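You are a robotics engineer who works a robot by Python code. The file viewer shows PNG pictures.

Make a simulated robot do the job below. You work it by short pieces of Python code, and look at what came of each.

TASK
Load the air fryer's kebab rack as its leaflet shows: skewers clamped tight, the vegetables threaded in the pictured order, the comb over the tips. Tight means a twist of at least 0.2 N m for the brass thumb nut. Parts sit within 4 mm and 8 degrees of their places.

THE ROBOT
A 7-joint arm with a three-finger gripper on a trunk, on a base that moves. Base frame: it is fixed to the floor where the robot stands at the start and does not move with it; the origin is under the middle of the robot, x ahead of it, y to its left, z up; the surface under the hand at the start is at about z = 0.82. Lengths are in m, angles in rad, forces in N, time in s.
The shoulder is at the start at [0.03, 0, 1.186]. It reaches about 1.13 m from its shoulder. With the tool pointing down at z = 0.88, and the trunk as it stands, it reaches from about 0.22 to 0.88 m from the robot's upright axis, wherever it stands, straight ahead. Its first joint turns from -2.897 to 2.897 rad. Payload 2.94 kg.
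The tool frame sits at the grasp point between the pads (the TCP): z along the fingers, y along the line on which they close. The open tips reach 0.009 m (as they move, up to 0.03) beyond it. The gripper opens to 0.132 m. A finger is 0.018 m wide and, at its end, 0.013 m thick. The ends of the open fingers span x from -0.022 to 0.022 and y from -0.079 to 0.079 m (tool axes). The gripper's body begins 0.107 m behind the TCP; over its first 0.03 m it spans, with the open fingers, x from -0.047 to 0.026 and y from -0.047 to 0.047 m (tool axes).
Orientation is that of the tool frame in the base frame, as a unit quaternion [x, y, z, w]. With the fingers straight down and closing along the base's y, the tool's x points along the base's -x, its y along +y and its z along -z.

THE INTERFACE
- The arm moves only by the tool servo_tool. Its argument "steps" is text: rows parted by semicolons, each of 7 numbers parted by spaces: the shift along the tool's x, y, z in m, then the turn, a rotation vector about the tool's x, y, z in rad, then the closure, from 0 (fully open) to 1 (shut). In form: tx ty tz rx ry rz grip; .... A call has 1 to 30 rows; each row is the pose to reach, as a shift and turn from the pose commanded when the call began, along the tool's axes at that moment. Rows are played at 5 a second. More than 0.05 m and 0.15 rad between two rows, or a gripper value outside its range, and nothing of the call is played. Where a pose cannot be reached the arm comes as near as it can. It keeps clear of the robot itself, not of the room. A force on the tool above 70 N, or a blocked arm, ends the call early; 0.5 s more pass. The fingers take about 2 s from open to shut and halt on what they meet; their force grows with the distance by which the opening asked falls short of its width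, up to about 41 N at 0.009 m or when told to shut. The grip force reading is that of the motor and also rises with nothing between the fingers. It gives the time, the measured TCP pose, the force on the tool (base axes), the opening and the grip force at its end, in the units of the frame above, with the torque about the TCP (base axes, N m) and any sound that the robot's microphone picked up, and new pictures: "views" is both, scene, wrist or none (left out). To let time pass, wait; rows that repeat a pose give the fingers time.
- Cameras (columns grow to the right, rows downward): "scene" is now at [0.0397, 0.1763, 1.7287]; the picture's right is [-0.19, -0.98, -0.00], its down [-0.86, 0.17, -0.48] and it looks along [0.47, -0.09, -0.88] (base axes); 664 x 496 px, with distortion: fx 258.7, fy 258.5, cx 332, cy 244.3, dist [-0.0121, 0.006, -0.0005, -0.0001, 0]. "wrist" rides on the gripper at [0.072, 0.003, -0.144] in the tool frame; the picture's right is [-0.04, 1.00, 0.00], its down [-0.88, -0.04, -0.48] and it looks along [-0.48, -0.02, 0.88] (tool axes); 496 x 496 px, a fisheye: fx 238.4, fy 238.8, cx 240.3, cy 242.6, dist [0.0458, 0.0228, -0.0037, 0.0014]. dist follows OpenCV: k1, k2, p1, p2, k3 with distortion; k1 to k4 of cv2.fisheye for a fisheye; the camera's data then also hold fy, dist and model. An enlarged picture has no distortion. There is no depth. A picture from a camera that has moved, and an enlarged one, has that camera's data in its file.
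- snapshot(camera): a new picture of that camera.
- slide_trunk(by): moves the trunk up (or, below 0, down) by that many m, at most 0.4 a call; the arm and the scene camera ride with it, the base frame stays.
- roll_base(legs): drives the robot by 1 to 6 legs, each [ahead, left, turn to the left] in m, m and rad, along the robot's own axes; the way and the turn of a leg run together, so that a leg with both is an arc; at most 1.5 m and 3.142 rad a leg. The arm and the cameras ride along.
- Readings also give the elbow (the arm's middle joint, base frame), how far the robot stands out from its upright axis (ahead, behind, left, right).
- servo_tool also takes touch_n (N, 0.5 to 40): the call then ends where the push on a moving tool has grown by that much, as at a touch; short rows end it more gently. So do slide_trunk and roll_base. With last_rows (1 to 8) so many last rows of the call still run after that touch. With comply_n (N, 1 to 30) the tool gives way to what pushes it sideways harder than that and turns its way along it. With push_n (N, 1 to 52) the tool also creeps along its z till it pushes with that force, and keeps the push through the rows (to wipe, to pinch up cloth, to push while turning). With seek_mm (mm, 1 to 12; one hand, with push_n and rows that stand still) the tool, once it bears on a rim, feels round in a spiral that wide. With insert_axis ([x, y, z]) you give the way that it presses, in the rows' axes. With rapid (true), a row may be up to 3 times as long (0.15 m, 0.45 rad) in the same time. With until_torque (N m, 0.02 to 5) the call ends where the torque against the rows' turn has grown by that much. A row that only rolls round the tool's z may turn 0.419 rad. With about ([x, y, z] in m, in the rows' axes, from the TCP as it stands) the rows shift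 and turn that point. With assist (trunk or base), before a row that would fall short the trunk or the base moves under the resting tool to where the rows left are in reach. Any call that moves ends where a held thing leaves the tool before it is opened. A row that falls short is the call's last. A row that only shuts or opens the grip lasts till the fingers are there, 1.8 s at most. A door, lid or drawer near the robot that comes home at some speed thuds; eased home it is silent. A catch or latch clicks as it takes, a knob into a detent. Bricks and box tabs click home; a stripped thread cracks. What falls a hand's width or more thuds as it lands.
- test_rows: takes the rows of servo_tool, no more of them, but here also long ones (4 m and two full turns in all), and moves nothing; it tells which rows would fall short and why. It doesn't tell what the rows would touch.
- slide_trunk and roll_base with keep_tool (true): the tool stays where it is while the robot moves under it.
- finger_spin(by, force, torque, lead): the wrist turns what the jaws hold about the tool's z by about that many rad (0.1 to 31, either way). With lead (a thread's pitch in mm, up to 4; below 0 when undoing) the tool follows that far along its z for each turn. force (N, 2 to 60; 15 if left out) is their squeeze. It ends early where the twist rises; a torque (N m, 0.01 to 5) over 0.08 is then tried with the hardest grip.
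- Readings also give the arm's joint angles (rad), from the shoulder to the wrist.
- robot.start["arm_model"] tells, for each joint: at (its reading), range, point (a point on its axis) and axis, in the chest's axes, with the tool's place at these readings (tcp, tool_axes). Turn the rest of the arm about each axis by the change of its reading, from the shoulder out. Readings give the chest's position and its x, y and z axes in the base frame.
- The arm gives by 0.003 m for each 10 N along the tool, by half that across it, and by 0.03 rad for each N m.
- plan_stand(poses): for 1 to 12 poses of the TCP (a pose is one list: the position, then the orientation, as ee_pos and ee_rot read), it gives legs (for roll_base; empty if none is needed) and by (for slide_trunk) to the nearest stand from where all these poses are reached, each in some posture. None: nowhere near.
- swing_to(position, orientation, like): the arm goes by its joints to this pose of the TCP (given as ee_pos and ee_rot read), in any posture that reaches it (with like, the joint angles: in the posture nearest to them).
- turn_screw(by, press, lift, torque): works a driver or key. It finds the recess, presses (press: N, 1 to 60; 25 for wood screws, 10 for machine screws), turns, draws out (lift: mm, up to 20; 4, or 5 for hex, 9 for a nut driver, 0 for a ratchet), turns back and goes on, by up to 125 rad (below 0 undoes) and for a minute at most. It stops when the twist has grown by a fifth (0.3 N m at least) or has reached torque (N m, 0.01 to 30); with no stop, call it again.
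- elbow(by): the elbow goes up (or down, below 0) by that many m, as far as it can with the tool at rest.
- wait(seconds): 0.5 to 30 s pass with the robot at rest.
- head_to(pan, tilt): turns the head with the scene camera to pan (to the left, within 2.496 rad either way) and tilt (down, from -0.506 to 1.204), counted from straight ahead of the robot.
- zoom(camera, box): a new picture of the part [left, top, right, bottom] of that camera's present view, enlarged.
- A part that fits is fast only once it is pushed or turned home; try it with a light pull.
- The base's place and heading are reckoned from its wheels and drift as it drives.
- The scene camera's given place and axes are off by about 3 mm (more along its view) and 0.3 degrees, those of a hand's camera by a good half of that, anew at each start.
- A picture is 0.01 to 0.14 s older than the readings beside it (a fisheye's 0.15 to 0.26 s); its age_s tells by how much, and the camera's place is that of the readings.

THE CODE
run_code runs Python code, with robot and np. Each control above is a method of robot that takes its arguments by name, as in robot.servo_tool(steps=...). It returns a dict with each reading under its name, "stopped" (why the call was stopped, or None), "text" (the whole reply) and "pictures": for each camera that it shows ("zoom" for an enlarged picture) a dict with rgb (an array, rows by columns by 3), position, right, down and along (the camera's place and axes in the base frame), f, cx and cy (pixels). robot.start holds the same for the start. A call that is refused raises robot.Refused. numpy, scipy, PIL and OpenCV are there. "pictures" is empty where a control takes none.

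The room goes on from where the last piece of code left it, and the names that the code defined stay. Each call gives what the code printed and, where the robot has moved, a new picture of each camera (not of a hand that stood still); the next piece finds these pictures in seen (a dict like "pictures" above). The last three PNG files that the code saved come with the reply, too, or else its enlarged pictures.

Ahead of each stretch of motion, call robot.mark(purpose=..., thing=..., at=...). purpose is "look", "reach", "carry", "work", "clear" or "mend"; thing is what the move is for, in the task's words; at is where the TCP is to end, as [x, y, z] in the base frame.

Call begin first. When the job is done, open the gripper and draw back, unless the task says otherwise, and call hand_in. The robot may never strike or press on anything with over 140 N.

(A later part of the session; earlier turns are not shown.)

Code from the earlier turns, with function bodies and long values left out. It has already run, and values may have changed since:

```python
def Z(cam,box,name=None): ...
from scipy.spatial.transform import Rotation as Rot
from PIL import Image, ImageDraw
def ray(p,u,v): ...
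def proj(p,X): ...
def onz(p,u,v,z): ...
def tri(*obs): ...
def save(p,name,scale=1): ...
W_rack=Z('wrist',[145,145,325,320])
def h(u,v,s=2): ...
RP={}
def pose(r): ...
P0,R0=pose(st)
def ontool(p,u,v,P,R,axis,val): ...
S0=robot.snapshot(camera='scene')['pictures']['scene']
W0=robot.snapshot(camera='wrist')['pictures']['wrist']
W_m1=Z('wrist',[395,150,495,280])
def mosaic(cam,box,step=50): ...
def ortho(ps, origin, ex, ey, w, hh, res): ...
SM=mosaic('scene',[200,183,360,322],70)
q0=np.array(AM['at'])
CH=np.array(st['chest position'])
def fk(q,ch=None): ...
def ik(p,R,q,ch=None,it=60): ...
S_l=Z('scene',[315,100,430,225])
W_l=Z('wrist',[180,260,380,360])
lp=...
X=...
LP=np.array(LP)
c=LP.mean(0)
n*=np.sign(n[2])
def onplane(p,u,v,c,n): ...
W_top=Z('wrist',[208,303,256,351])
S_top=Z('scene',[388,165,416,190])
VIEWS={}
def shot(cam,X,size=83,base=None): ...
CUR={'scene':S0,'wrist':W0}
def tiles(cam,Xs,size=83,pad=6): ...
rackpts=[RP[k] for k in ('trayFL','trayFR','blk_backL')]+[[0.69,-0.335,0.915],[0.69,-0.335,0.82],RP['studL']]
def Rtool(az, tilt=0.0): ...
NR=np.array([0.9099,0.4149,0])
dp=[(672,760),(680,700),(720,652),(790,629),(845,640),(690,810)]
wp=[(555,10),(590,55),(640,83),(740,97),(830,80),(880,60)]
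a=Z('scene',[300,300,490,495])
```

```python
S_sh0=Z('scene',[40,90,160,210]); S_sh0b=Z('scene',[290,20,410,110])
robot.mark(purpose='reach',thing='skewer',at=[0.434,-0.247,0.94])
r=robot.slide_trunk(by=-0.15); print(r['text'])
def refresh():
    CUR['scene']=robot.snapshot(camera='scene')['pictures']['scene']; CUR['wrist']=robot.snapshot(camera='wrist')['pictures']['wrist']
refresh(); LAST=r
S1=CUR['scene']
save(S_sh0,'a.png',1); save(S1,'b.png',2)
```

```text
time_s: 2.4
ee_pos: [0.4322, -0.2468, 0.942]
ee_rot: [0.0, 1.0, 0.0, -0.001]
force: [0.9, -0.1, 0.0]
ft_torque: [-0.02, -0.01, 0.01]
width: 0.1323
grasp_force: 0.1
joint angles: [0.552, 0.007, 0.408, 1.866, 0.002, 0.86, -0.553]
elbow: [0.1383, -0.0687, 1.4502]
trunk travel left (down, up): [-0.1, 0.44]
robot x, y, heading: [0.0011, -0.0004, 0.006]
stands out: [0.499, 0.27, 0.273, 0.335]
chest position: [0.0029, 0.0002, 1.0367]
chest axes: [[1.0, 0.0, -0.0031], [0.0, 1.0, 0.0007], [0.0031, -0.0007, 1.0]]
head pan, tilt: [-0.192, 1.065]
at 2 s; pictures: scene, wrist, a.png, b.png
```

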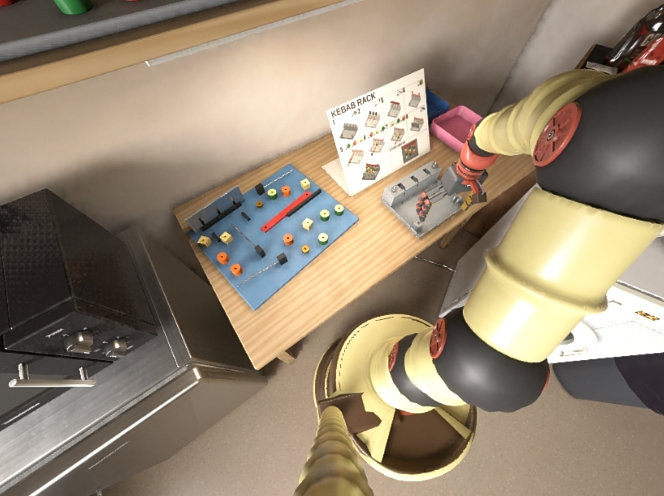

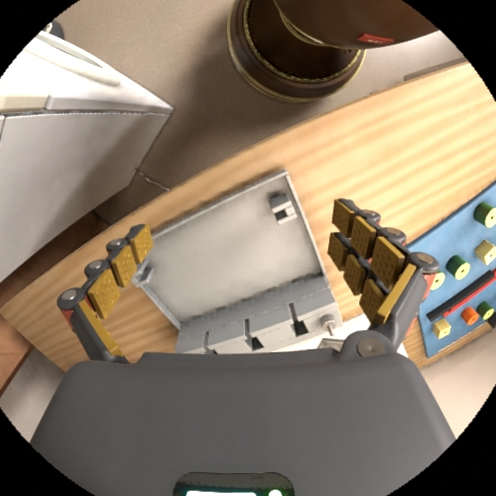

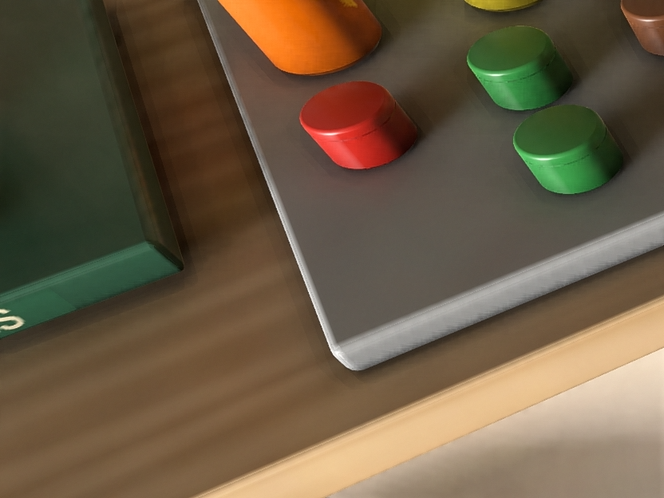

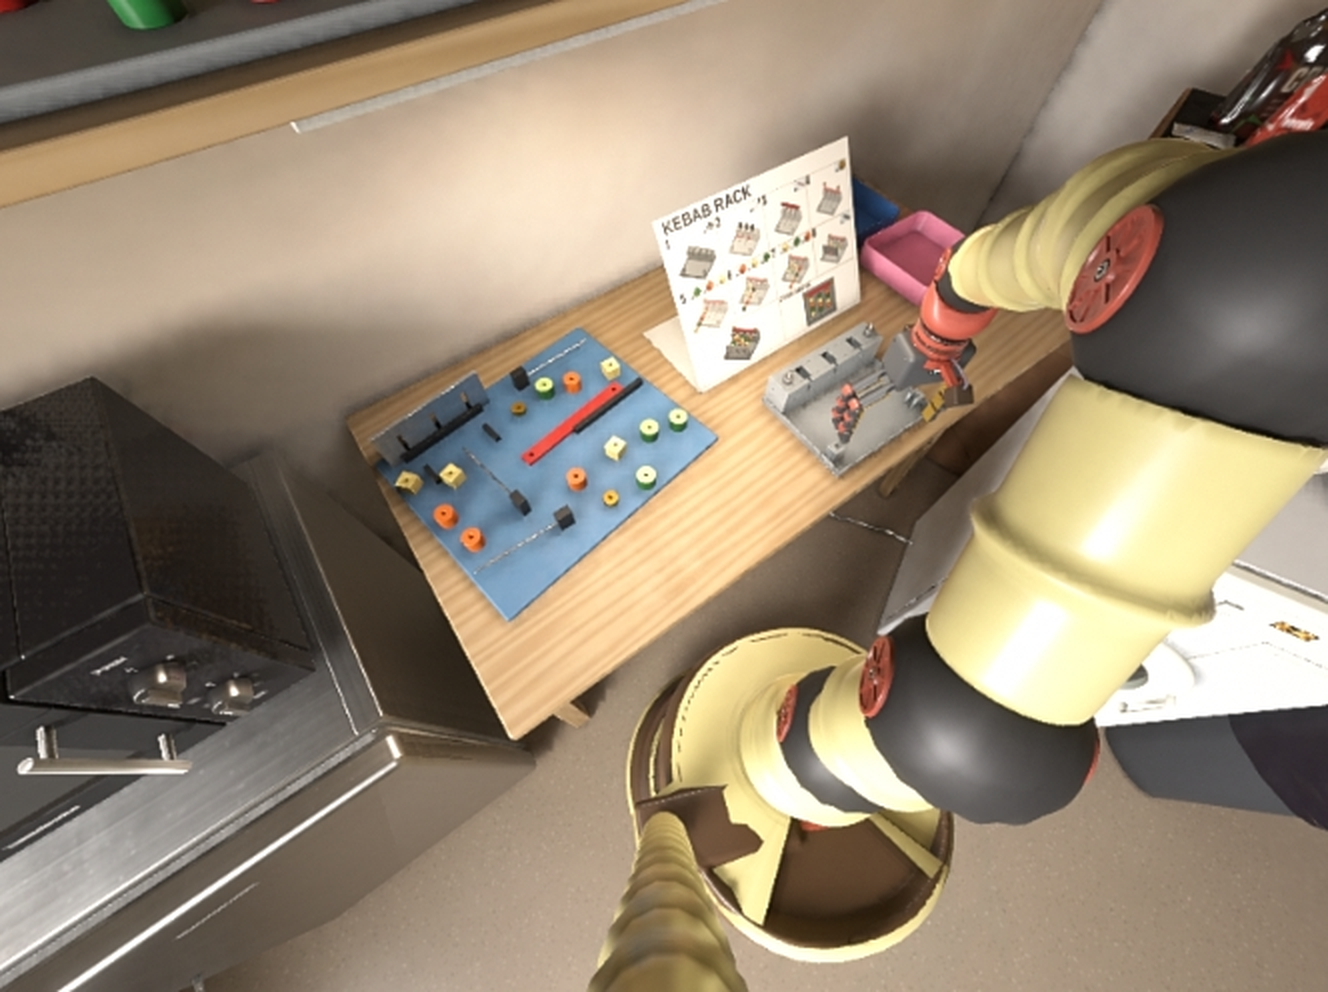

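```python
def lineplane(p,a,b):
    o,d1=ray(p,*a); _,d2=ray(p,*b); n=np.cross(d1,d2); return n/np.linalg.norm(n),o
n0,o0=lineplane(S_sh0,(330,497),(663,349))
for uv in ((0,208),(290,124)):
    print('shelf lower edge',X:=onplane(S1,*h(*uv),o0,n0),X@NR)
VIEWS['w1']=tiles('wrist',rackpts); VIEWS['s1']=tiles('scene',rackpts,100)
matpts=[[0.8,0.2,0.85],[0.57,0.57,0.93],[0.27,0.36,0.83],[0.51,-0.01,0.83]]
VIEWS['s1m']=tiles('scene',matpts,100)
print(CUR['wrist']['position'],CUR['wrist']['right'],CUR['wrist']['along'],CUR['scene']['position'],CUR['scene']['along'])
W=Z('wrist',[125,165,345,360]); save(W,'a.png',2)
S=Z('scene',[375,155,475,245]); save(S,'b.png',2)
```

```text
shelf lower edge [0.3288 0.4395 1.4304] 0.48154816655413535
shelf lower edge [0.3862 0.3191 1.4289] 0.48376752368001935
[ 0.3619 -0.2433  1.0844] [0.0427 0.9991 0.0012] [ 0.4731 -0.0192 -0.8808] [0.0392 0.1765 1.5804] [ 0.4734 -0.0924 -0.876 ]
at 2 s; pictures: a.png, b.png
```

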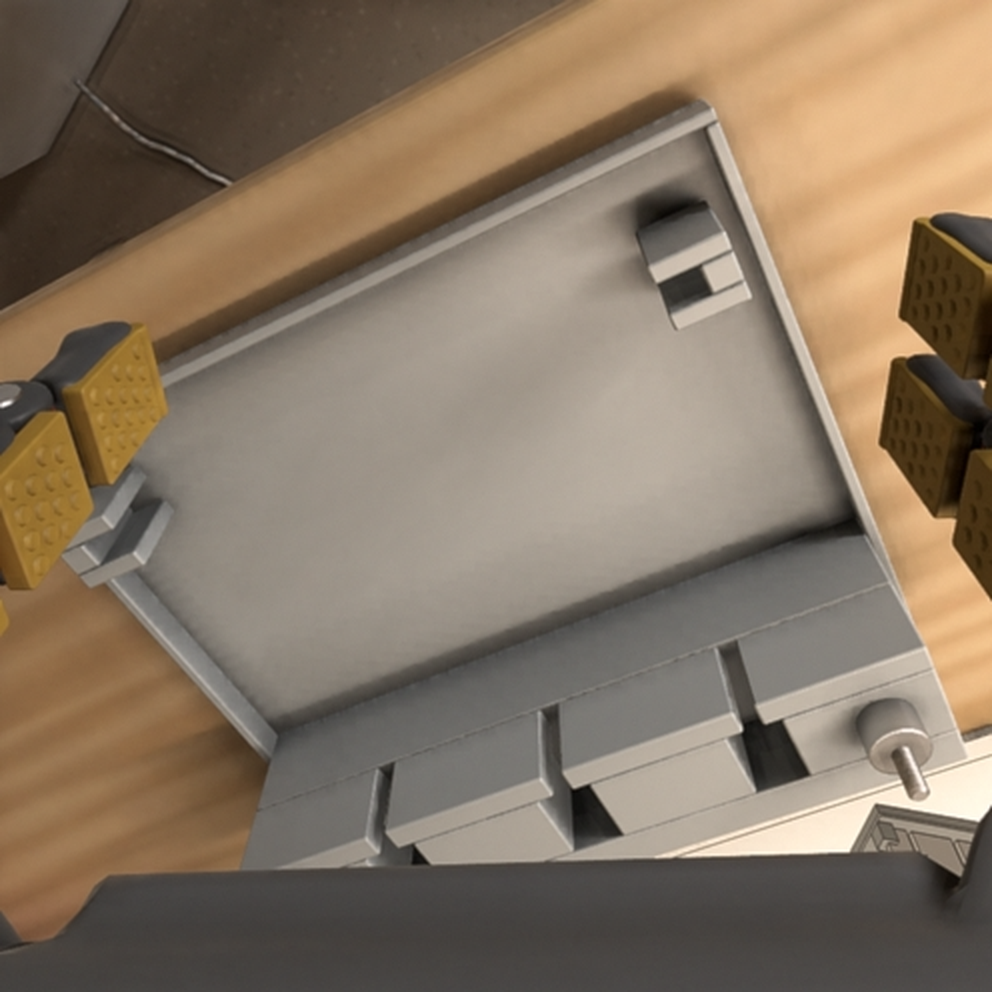

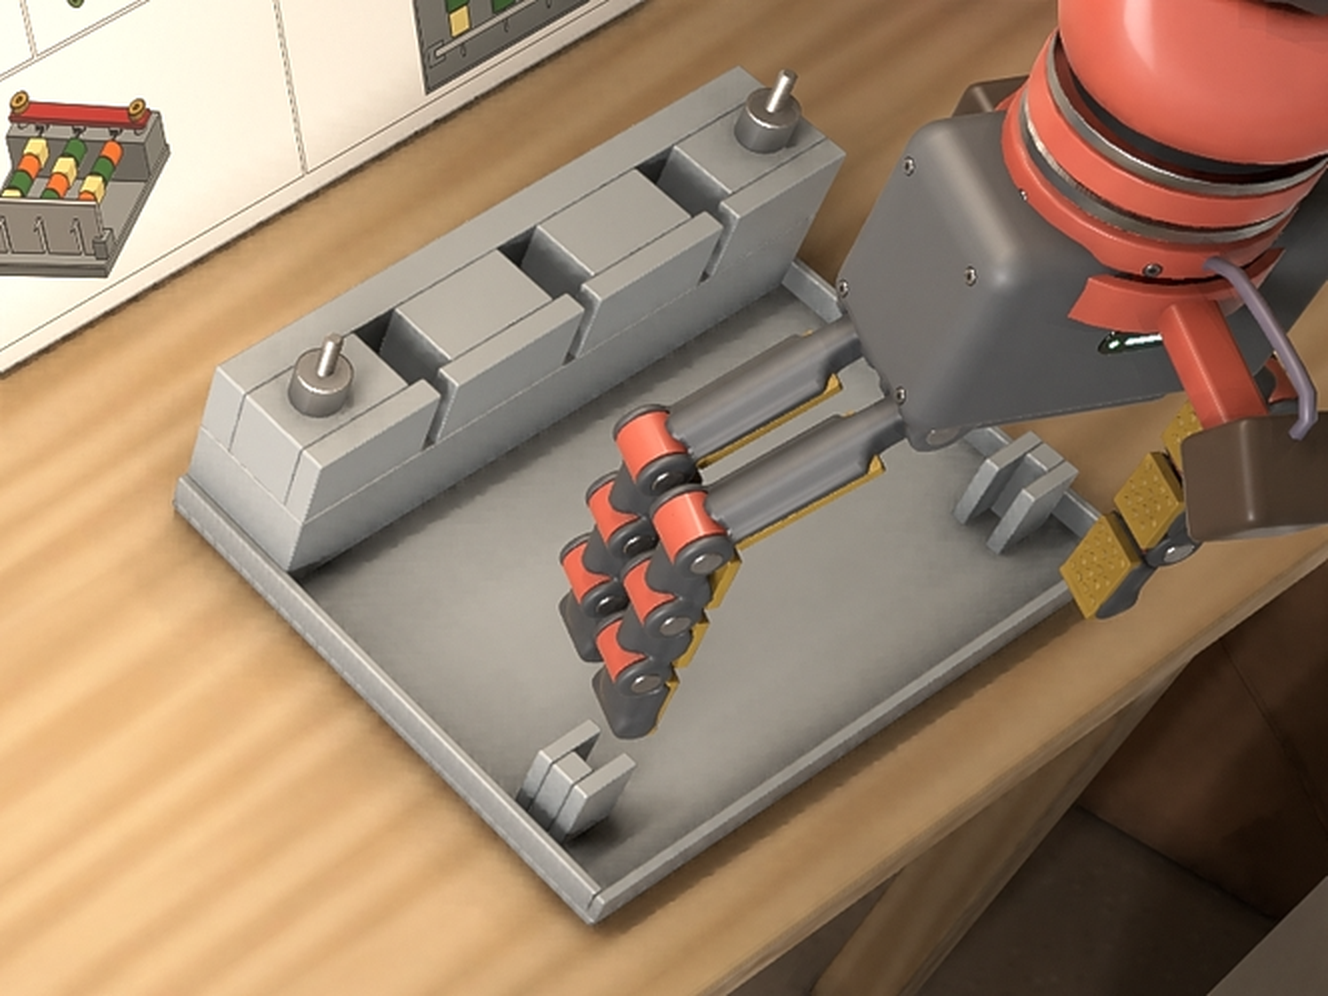

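```python
from scipy.optimize import least_squares
from scipy.ndimage import map_coordinates, gaussian_filter
def Rz(a): return Rot.from_euler('z',a).as_matrix()
def camR(p):
    M=np.stack([p['right'],p['down'],p['along']],1); U,_,Vt=np.linalg.svd(M); return U@Vt
def corr(p,e):
    # apply mount correction e (3 shift in mm, 3 turn in mrad, camera axes)
    if e is None: return p
    M=camR(p); M2=M@Rot.from_rotvec(np.array(e[3:6])*1e-3).as_matrix(); q=dict(p)
    q['position']=p['position']+M@np.array(e[:3])*1e-3; q['right'],q['down'],q['along']=M2.T
    return q
def seg(a,b,n=None,m=0.1):
    a=np.array(a,float); b=np.array(b,float)
    t=np.linspace(m,1-m,n)[:,None]; d=(b-a)/np.linalg.norm(b-a)
    return a+t*(b-a),np.tile(d,(n,1))
def circ(c,r,e1=(1,0,0),e2=(0,1,0),n=24,a0=0,a1=2*np.pi):
    t=(a0+(a1-a0)*(np.arange(n)+.5)/n)[:,None]; e1=np.array(e1,float); e2=np.array(e2,float)
    return np.array(c)+r*(np.cos(t)*e1+np.sin(t)*e2),-np.sin(t)*e1+np.cos(t)*e2
def cylsil(c0,c1,r,cam,n=6,m=0.1):
    c0=np.array(c0,float); c1=np.array(c1,float); a=(c1-c0)/np.linalg.norm(c1-c0)
    w=cam-c0; w=w-a*(w@a); D=max(np.linalg.norm(w),r*1.0001); w/=np.linalg.norm(w); s=np.cross(a,w); cs=r/D; sn=np.sqrt(1-cs*cs)
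    return [seg(c0+r*(cs*w+k*sn*s),c1+r*(cs*w+k*sn*s),n,m) for k in (1,-1)]
def cat(L): return np.concatenate([l[0] for l in L]),np.concatenate([l[1] for l in L])
def hidden(X,cam,boxes,eps=0.0007):
    hid=np.zeros(len(X),bool)
    for (o,R,lo,hi) in boxes:
        x=(X-o)@R; c=(cam-o)@R; d=c-x; d=np.where(np.abs(d)<1e-12,1e-12,d)
        t1=(np.array(lo)+eps-x)/d; t2=(np.array(hi)-eps-x)/d
        tn=np.minimum(t1,t2).max(1); tf=np.maximum(t1,t2).min(1)
        hid|=(tn<tf)&(tf>0)&(tn<1)
    return hid
def sm(p):
    if '_sm' not in p: p['_sm']=gaussian_filter(np.sqrt(p['rgb'].astype(np.float32)*255),(0.8,0.8,0))
    return p['_sm']
def search(p,pc,X,T,L,thr=1.5):
    q=proj(pc,X); t=proj(pc,X+T*1e-4)-q; tl=np.linalg.norm(t,axis=1,keepdims=True); t=t/np.maximum(tl,1e-9); n=np.stack([-t[:,1],t[:,0]],1)
    s=np.arange(-L-1,L+1.01,0.5); im=sm(p); prof=0
    for k in (-2,-1,0,1,2):
        g=q[:,None]+s[None,:,None]*n[:,None]+k*t[:,None]
        prof=prof+np.stack([map_coordinates(im[...,c],[g[...,1],g[...,0]],order=1,mode='nearest') for c in range(3)],-1)/5
    G=np.linalg.norm(prof[:,2:]-prof[:,:-2],axis=-1); s=s[1:-1]
    pk=np.zeros_like(G); mid=(G[:,1:-1]>=G[:,2:])&(G[:,1:-1]>=G[:,:-2]); pk[:,1:-1]=G[:,1:-1]*mid
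    i=np.clip((pk*np.exp(-0.5*(s/(0.9*L))**2)).argmax(1),1,len(s)-2); r=np.arange(len(X))
    a,b,c=G[r,i-1],G[r,i],G[r,i+1]; off=0.5*(a-c)/np.minimum(a-2*b+c,-1e-6)
    d=s[i]+0.5*np.clip(off,-1,1)
    return q+d[:,None]*n,n,(pk[r,i]>thr),b
MC={'wrist':None,'scene':None}
def kind(p): return 'scene' if p['position'][2]>1.5 else 'wrist'
def fit(model,P,free,views,Ls=(10,6,4,3),camf=None,prior=None,occ=None,verbose=True,thr=1.5):
    """model(P,campos)->(X,T,boxes[,vis]); views: list of tile lists; camf(P,i,p)-> corrected picture"""
    P=dict(P); camf=camf or (lambda P,i,p:corr(p,MC[kind(p)])); P_in=dict(P)
    for L in Ls:
        obs=[]
        for i,V in enumerate(views):
            pcs=[camf(P,i,p) for p in V]; cam=pcs[0]['position']; out=model(P,cam); X,T,B=out[:3]
            ok=~hidden(X,cam,B+(occ[i] if occ and occ[i] else []))
            if len(out)>3: ok&=out[3]
            ms=[]
            for pc in pcs:
                q=proj(pc,X); H,W=pc['rgb'].shape[:2]; m=np.minimum(np.minimum(q[:,0],W-1-q[:,0]),np.minimum(q[:,1],H-1-q[:,1])); m[(X-cam)@pc['along']<=0]=-1; ms.append(m)
            ms=np.array(ms); bi=ms.argmax(0); ok&=ms.max(0)>L+3
            ob=[]
            for j,p in enumerate(V):
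                idx=np.where(ok&(bi==j))[0]
                if len(idx)==0: continue
                tg,n,good,g=search(p,pcs[j],X[idx],T[idx],L,thr); ob.append((j,idx[good],tg[good],n[good]))
            obs.append(ob)
        def res(x,pr=True):
            Q=dict(P); Q.update(zip(free,x)); R=[]
            for i,V in enumerate(views):
                X=model(Q,camf(Q,i,V[0])['position'])[0]
                for j,idx,tg,n in obs[i]:
                    if len(idx): R.append(((proj(camf(Q,i,V[j]),X[idx])-tg)*n).sum(1))
            if prior and pr: R.append(np.array([(Q[k]-(P_in[k] if np.isscalar(s) else s[0]))/(s if np.isscalar(s) else s[1])/3 for k,s in prior.items() for _ in range(9)]))
            return np.concatenate(R)
        sol=least_squares(res,[P[k] for k in free],loss='cauchy',f_scale=max(0.7,L/4),x_scale='jac',max_nfev=12)
        P.update(zip(free,sol.x))
    r_=res(sol.x,False)
    if verbose: print('n',len(r_),'median|r|',np.median(np.abs(r_)).round(2),'inl',(np.abs(r_)<1.2).mean().round(2))
    return P
def overlay(model,P,p,name=None,scale=2,camf=None,i=0,occ=None):
    pc=camf(P,i,p) if camf else corr(p,MC[kind(p)]); out=model(P,pc['position']); X,T,B=out[:3]
    ok=~hidden(X,pc['position'],B+(occ or []))
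    if len(out)>3: ok&=out[3]
    I=Image.fromarray(p['rgb']); I=I.resize((int(I.width*scale),int(I.height*scale)),Image.LANCZOS); d=ImageDraw.Draw(I)
    for u,v in (proj(pc,X[ok])+.5)*scale-.5: d.ellipse([u-1.2,v-1.2,u+1.2,v+1.2],fill=(255,0,255))
    if name: I.save(name)
    return I
# rack model, mm
RK=dict(x=620.5,y=-236.5,yaw=24.3,zt=885,uf=-24,ub=25,hw=113,pl=13.5,pw=8.2,pit=62.7,sw=3.3,zs=856,sv=97,cr=9,zc=896,sr=3,zst=912,gu=-136,gg=4.5,gt=6,gvi=91,gvo=109,gve=102,gz=852,tu=-173,tw=119,tz=832)
def rack(P,cam):
    o=np.array([P['x'],P['y'],0])*1e-3; R=Rz(np.radians(P['yaw'])); c=(cam-o)@R*1e3; L=[]; B=[]
    zt,uf,ub,hw,pl,pw,sw,zs=[P[k] for k in 'zt uf ub hw pl pw sw zs'.split()]
    vs=[-P['pit'],0,P['pit']]; ed=[-hw]+[x for v in vs for x in (v-sw,v+sw)]+[hw]; e2=[-hw]+[x for v in vs for x in (v-pw,v+pw)]+[hw]
    L.append(seg((ub,-hw,zt),(ub,hw,zt),30,.03)); B.append(((pl,-hw,820),(ub,hw,zt))); B.append(((uf,-hw,820),(ub,hw,zs)))
    for k in range(4):
        L.append(seg((uf,ed[2*k],zt),(uf,ed[2*k+1],zt),8)); B.append(((uf,ed[2*k],820),(-pl+2,ed[2*k+1],zt)) if 0 else ((uf,ed[2*k],820),(-pl,ed[2*k+1],zt))); B.append(((-pl-3,e2[2*k],820),(pl+3,e2[2*k+1],zt)))
    for s in (-1,1):
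        L.append(seg((uf,s*hw,zt),(ub,s*hw,zt),8)); L.append(seg((uf,s*hw,zt),(uf,s*hw,840),6))
        for v in vs:
            L.append(seg((-pl,v+s*pw,zt),(pl,v+s*pw,zt),8)); L.append(seg((uf,v+s*sw,zt),(uf,v+s*sw,zs),6)); L.append(seg((uf,v+s*sw,zt),(-pl,v+s*sw,zt),3,.2)); L.append(seg((-pl,v+s*sw,zt),(-pl,v+s*pw,zt),2,.35))
        cc=np.array([0,s*P['sv'],0.])
        L.append(circ(cc+[0,0,P['zc']],P['cr'],n=16)); L+=cylsil(cc+[0,0,zt],cc+[0,0,P['zc']],P['cr'],c,3,.25); L+=cylsil(cc+[0,0,P['zc']],cc+[0,0,P['zst']],P['sr'],c,5,.2)
        a=np.arctan2(cc[1]-c[1],cc[0]-c[0]); L.append(circ(cc+[0,0,P['zst']],P['sr']-.4,n=4,a0=a-1,a1=a+1))
        B.append((cc+[-7,-7,zt],cc+[7,7,P['zc']])); B.append((cc+[-3.3,-3.3,zt],cc+[3.3,3.3,P['zst']-2]))
        gu,gg,gt,gz=P['gu'],P['gg'],P['gt'],P['gz']; vi,vo,ve=s*P['gvi'],s*P['gvo'],s*P['gve']
        for t in (-1,1):
            L.append(seg((gu+t*(gg+gt),vi,gz),(gu+t*(gg+gt),vo,gz),5,.15)); L.append(seg((gu+t*gg,vi,gz),(gu+t*gg,ve,gz),3,.2)); L.append(seg((gu+t*gg,vi,gz),(gu+t*(gg+gt),vi,gz),2,.35))
            L.append(seg((gu+t*gg,vi,gz),(gu+t*gg,vi,830),4,.15)); L.append(seg((gu+t*(gg+gt),vi,gz),(gu+t*(gg+gt),vi,830),4,.15))
            B.append(((min(gu+t*gg,gu+t*(gg+gt)),min(vi,vo),820),(max(gu+t*gg,gu+t*(gg+gt)),max(vi,vo),gz)))
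        L.append(seg((gu-gg-gt,vo,gz),(gu+gg+gt,vo,gz),5,.15)); L.append(seg((gu-gg,ve,gz),(gu+gg,ve,gz),3,.25)); B.append(((gu-gg-2,min(ve,vo),820),(gu+gg+2,max(ve,vo),gz)))
    for v in vs: L.append(seg((pl,v-pw,zt),(pl,v+pw,zt),5,.15)); L.append(seg((uf,v-sw,zs),(uf,v+sw,zs),1,.5))
    X,T=cat(L)
    return o+X@R.T*1e-3,T@R.T,[(o,R,np.array(a)*1e-3,np.array(b)*1e-3) for a,b in B]
Wr1,Sr1=W,S
overlay(rack,RK,Wr1,'a.png'); overlay(rack,RK,Sr1,'b.png'); overlay(rack,RK,W_rack,'c.png')
```

```text
at 2 s; pictures: a.png, b.png, c.png
```

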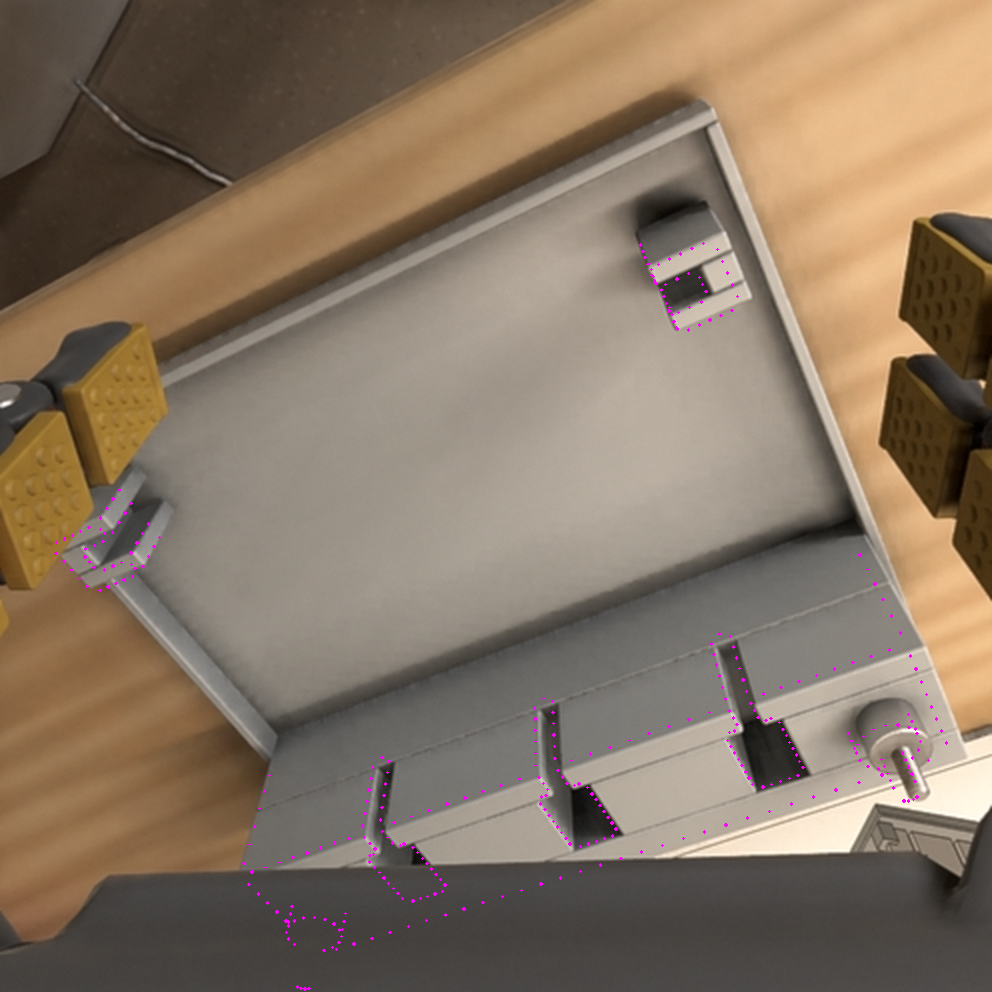

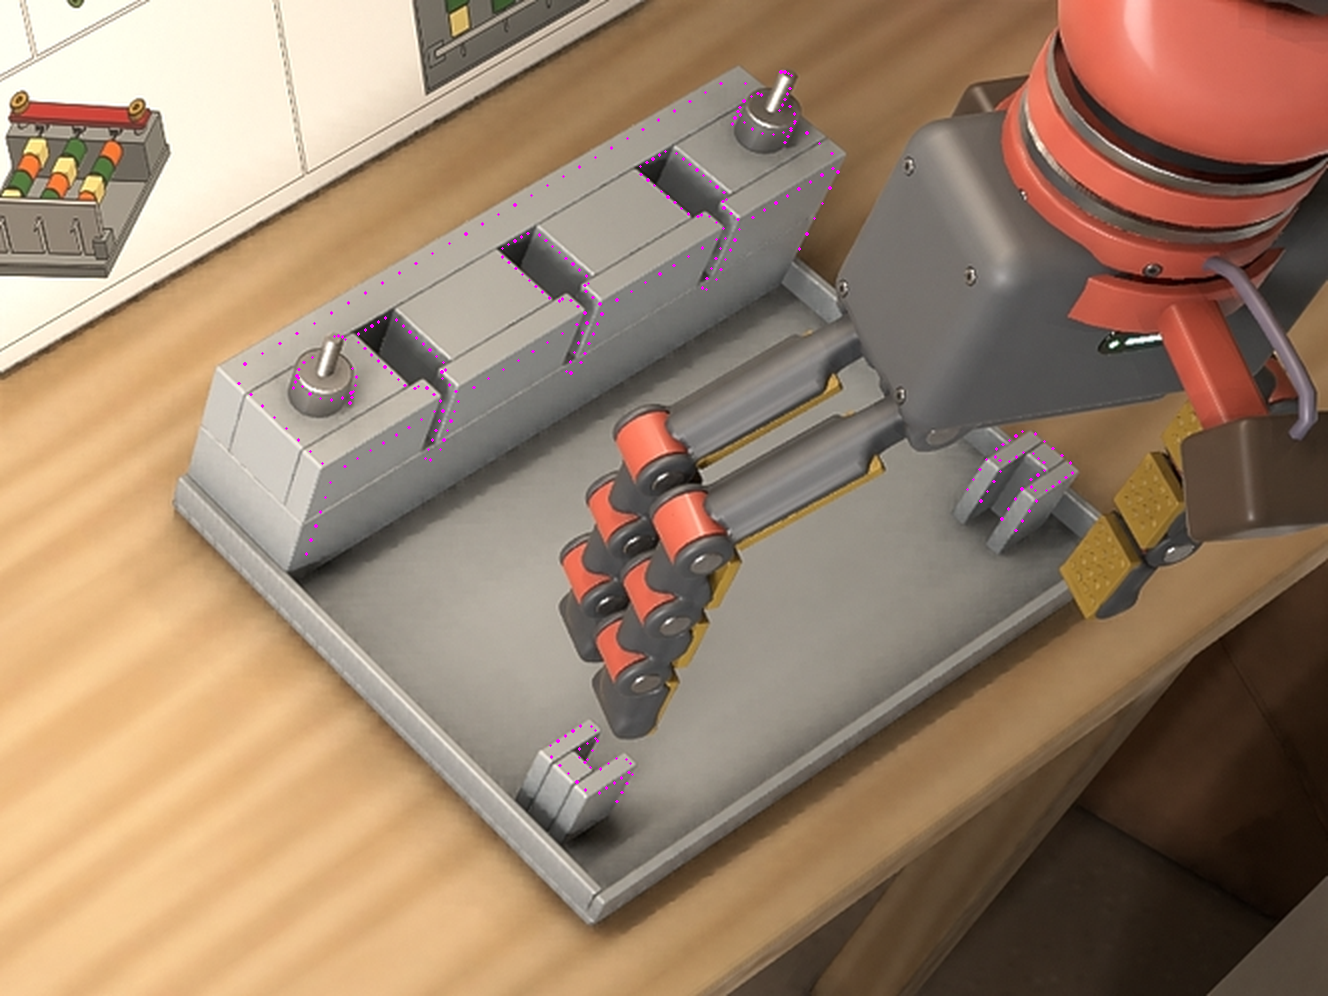

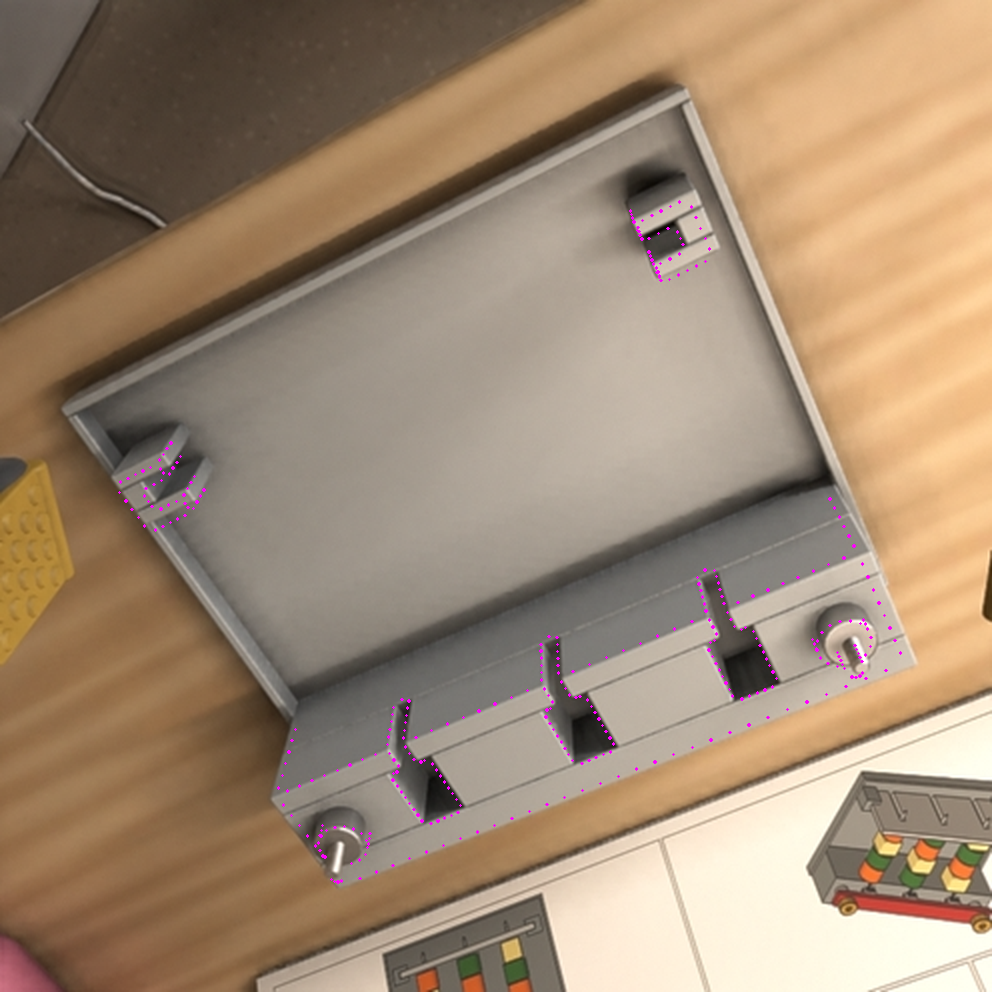

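```python
# nominal wrist mount from the two rest poses
RC_T=np.array([[-0.0447,0.999,-0.001],[-0.8791,-0.0394,-0.475],[-0.4745,-0.0209,0.880]]).T
RC_T=np.mean([R0.T@camR(W0),pose(LAST)[1].T@camR(CUR['wrist'])],0); U,_,Vt=np.linalg.svd(RC_T); RC_T=U@Vt
PC_T=np.array([0.072,0.003,-0.144]); print(RC_T.T)
def toolpose(p):
    R=camR(p)@RC_T.T; return p['position']-R@PC_T,R
def tipz(w): return 0.009+0.021*(1-((max(w,0.03)-0.03)/0.102)**2)
def gripboxes(p,w,infl=0.002):
    P,R=toolpose(p); t=tipz(w)+infl; a=w/2-0.0005
    return [(P,R,(-0.05,-0.055,-0.135),(0.027,0.055,-0.104)),(P,R,(-0.024,a,-0.1),(0.024,a+0.022,t)),(P,R,(-0.012,-a-0.022,-0.1),(0.012,-a,t))]
for k in range(6): RK['w%d'%k]=0.; RK['s%d'%k]=0.
RK.update(hw=116,ub=27,gu=-137.5,zc=897)
def camf(P,i,p):
    c=kind(p)[0]; return corr(p,[P[c+str(k)] for k in range(6)])
vs=[VIEWS['w0'],VIEWS['w1'],VIEWS['s0'],VIEWS['s1']]
occ=[gripboxes(VIEWS['w0'][0],.132),gripboxes(VIEWS['w1'][0],.132),gripboxes(VIEWS['w0'][0],.132),gripboxes(VIEWS['w1'][0],.132)]
prior={**{'w%d'%k:(0,1.0 if k<3 else 2.5) for k in range(6)},**{'s%d'%k:(0,3 if k<3 else 5) for k in range(6)}}
geo='zt uf ub hw pl pw pit sw zs sv cr zc sr zst gu gg gt gvi gvo gve gz'.split()
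RK1=fit(rack,RK,['x','y','yaw','zt']+list(prior),vs,Ls=(10,7),camf=camf,prior=prior,occ=occ)
RK1=fit(rack,RK1,['x','y','yaw']+geo+list(prior),vs,Ls=(7,5,3),camf=camf,prior=prior,occ=occ)
print({k:round(float(v),2) for k,v in RK1.items()})
overlay(rack,RK1,Wr1,'a.png',camf=camf,occ=occ[1]); overlay(rack,RK1,Sr1,'b.png',camf=camf,occ=occ[1]); overlay(rack,RK1,W_rack,'c.png',camf=camf)
```

```text
[[-0.0437  0.999  -0.0019]
 [-0.8786 -0.0393 -0.4759]
 [-0.4755 -0.0192  0.8795]]
n 1131 median|r| 1.14 inl 0.52
n 1043 median|r| 0.95 inl 0.63
{'x': 622.61, 'y': -234.99, 'yaw': 23.97, 'zt': 887.37, 'uf': -24.0, 'ub': 27.0, 'hw': 116.0, 'pl': 13.5, 'pw': 8.2, 'pit': 62.7, 'sw': 3.3, 'zs': 856.0, 'sv': 97.0, 'cr': 9.0, 'zc': 897.0, 'sr': 3.0, 'zst': 912.0, 'gu': -137.5, 'gg': 4.5, 'gt': 6.0, 'gvi': 91.0, 'gvo': 109.0, 'gve': 102.0, 'gz': 852.0, 'tu': -173.0, 'tw': 119.0, 'tz': 832.0, 'w0': -0.49, 's0': -3.57, 'w1': 0.61, 's1': 5.57, 'w2': -0.06, 's2': -2.29, 'w3': -6.08, 's3': 5.32, 'w4': 3.24, 's4': 2.31, 'w5': 2.29, 's5': -2.25}
at 2 s; pictures: a.png, b.png, c.png
```

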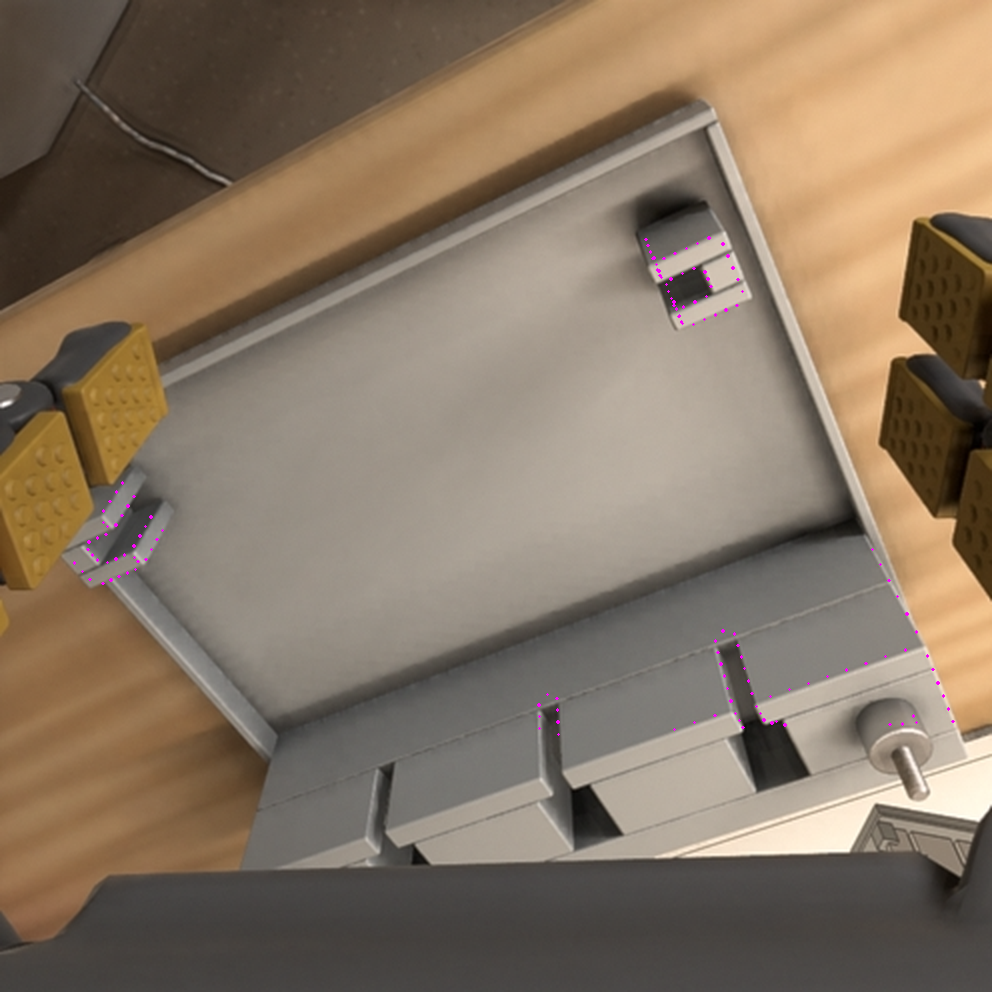

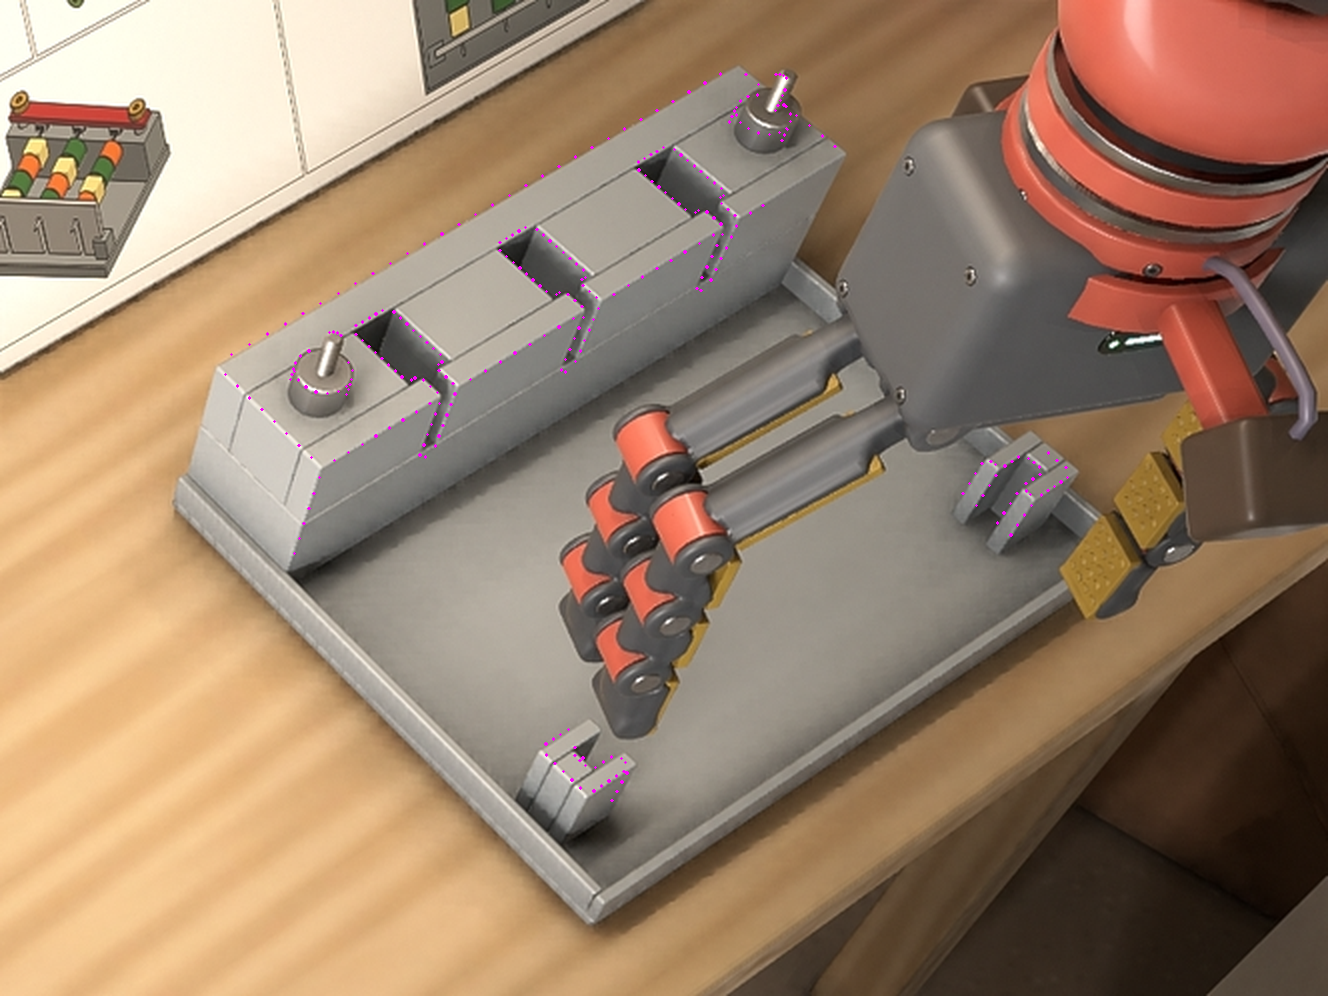

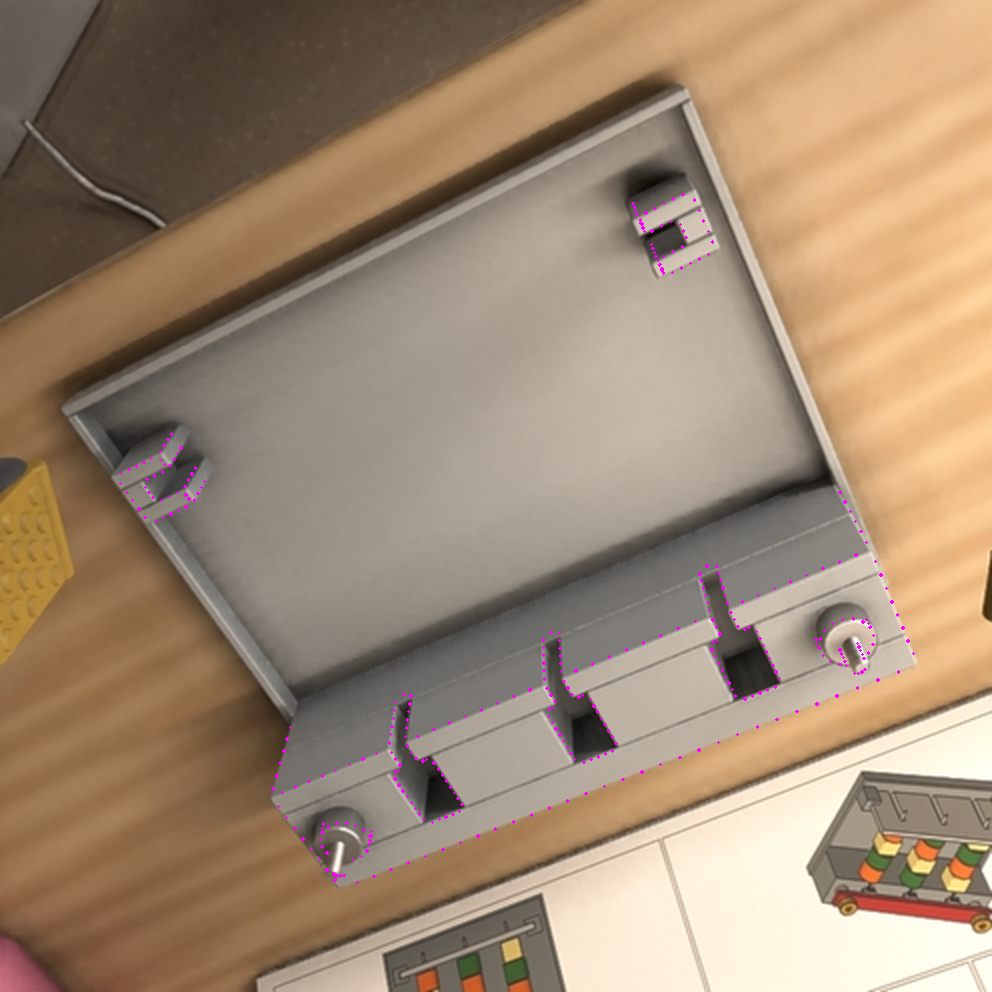

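```python
def gripboxes(p,w,infl=0.002):
    P,R=toolpose(p); t=tipz(w)+infl; a=w/2-0.0005
    return [(P,R,(-0.05,-0.055,-0.135),(0.017,0.055,-0.104)),(P,R,(-0.024,a,-0.1),(0.024,a+0.022,t)),(P,R,(-0.012,-a-0.022,-0.1),(0.012,-a,t))]
def fit(model,P,free,views,Ls=(10,6,4,3),camf=None,prior=None,occ=None,verbose=True,thr=1.5,nit=4):
    P=dict(P); camf=camf or (lambda P,i,p:corr(p,MC[kind(p)])); P_in=dict(P); prior=prior or {}
    for L in Ls:
        obs=[]
        for i,V in enumerate(views):
            pcs=[camf(P,i,p) for p in V]; cam=pcs[0]['position']; out=model(P,cam); X,T,B=out[:3]
            ok=~hidden(X,cam,B+(occ[i] if occ and occ[i] else []))
            if len(out)>3: ok&=out[3]
            ms=[]
            for pc in pcs:
                q=proj(pc,X); H,W=pc['rgb'].shape[:2]; m=np.minimum(np.minimum(q[:,0],W-1-q[:,0]),np.minimum(q[:,1],H-1-q[:,1])); m[(X-cam)@pc['along']<=0]=-1; ms.append(m)
            ms=np.array(ms); bi=ms.argmax(0); ok&=ms.max(0)>L+3
            ob=[]
            for j,p in enumerate(V):
                idx=np.where(ok&(bi==j))[0]
                if len(idx)==0: continue
                tg,n,good,g=search(p,pcs[j],X[idx],T[idx],L,thr); ob.append((j,idx[good],tg[good],n[good]))
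            obs.append(ob)
        def res(x):
            Q=dict(P); Q.update(zip(free,x)); R=[]
            for i,V in enumerate(views):
                X=model(Q,camf(Q,i,V[0])['position'])[0]
                for j,idx,tg,n in obs[i]:
                    if len(idx): R.append(((proj(camf(Q,i,V[j]),X[idx])-tg)*n).sum(1))
            return np.concatenate(R)
        x=np.array([P[k] for k in free],float); r0=res(x); J=np.stack([(res(x+0.01*np.eye(len(x))[k])-r0)/0.01 for k in range(len(x))],1)
        pm=np.array([(P_in[k] if np.isscalar(prior[k]) else prior[k][0]) if k in prior else P[k] for k in free]); ps=np.array([(prior[k] if np.isscalar(prior[k]) else prior[k][1]) if k in prior else 20. for k in free])
        dx=np.zeros(len(x)); c=max(0.7,L/3)
        for it in range(12):
            w=1/(1+((r0+J@dx)/c)**2)/SIG**2
            H=J.T@(J*w[:,None])+np.diag(1/ps**2); dx=np.linalg.solve(H,-J.T@(w*r0)+(pm-x)/ps**2)
        P.update(zip(free,x+dx))
    r_=res(x+dx); P['_sd']=dict(zip(free,np.sqrt(np.diag(np.linalg.inv(H))).round(2))); P['_q']=(len(r_),float(np.median(np.abs(r_)).round(2)),float((np.abs(r_)<1.2).mean().round(2)))
    if verbose: print('n, median|r|, inliers',P['_q'])
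    return P
SIG=1.5
def show(P,keys=None): print({k:round(float(P[k]),2) for k in (keys or P) if k[0]!='_'})
occ=[gripboxes(VIEWS['w0'][0],.132),gripboxes(VIEWS['w1'][0],.132),gripboxes(VIEWS['w0'][0],.132),gripboxes(VIEWS['w1'][0],.132)]
RK1=fit(rack,RK1,['x','y','yaw']+geo+list(prior),vs,Ls=(8,7,5,4,3,3),camf=camf,prior=prior,occ=occ)
show(RK1); print(RK1['_sd'])
overlay(rack,RK1,Wr1,'a.png',camf=camf,occ=occ[1]); overlay(rack,RK1,Sr1,'b.png',camf=camf,occ=occ[1]); overlay(rack,RK1,W_rack,'c.png',camf=camf)
```

```text
n, median|r|, inliers (1255, 0.36, 0.86)
{'x': 618.18, 'y': -234.7, 'yaw': 23.82, 'zt': 888.0, 'uf': -22.28, 'ub': 27.38, 'hw': 115.57, 'pl': 13.51, 'pw': 8.43, 'pit': 61.86, 'sw': 2.96, 'zs': 861.64, 'sv': 98.03, 'cr': 8.77, 'zc': 900.33, 'sr': 0.38, 'zst': 913.29, 'gu': -136.4, 'gg': 4.84, 'gt': 5.38, 'gvi': 88.01, 'gvo': 109.42, 'gve': 100.66, 'gz': 854.06, 'tu': -173.0, 'tw': 119.0, 'tz': 832.0, 'w0': -0.13, 's0': -1.3, 'w1': -0.02, 's1': 0.21, 'w2': -0.05, 's2': 0.27, 'w3': -1.62, 's3': -1.07, 'w4': 4.01, 's4': 1.57, 'w5': 1.57, 's5': -0.03}
{'x': np.float64(1.05), 'y': np.float64(1.13), 'yaw': np.float64(0.12), 'zt': np.float64(0.96), 'uf': np.float64(0.09), 'ub': np.float64(0.11), 'hw': np.float64(0.13), 'pl': np.float64(0.07), 'pw': np.float64(0.05), 'pit': np.float64(0.08), 'sw': np.float64(0.06), 'zs': np.float64(1.0), 'sv': np.float64(0.13), 'cr': np.float64(0.07), 'zc': np.float64(0.97), 'sr': np.float64(0.19), 'zst': np.float64(0.99), 'gu': np.float64(0.14), 'gg': np.float64(0.07), 'gt': np.float64(0.09), 'gvi': np.float64(0.13), 'gvo': np.float64(0.16), 'gve': np.float64(0.16), 'gz': np.float64(0.98), 'w0': np.float64(0.95), 'w1': np.float64(0.95), 'w2': np.float64(0.95), 'w3': np.float64(0.69), 'w4': np.float64(1.06), 'w5': np.float64(1.87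), 's0': np.float64(1.44), 's1': np.float64(1.35), 's2': np.float64(1.16), 's3': np.float64(0.9), 's4': np.float64(1.24), 's5': np.float64(1.9)}
at 2 s; pictures: a.png, b.png, c.png
```

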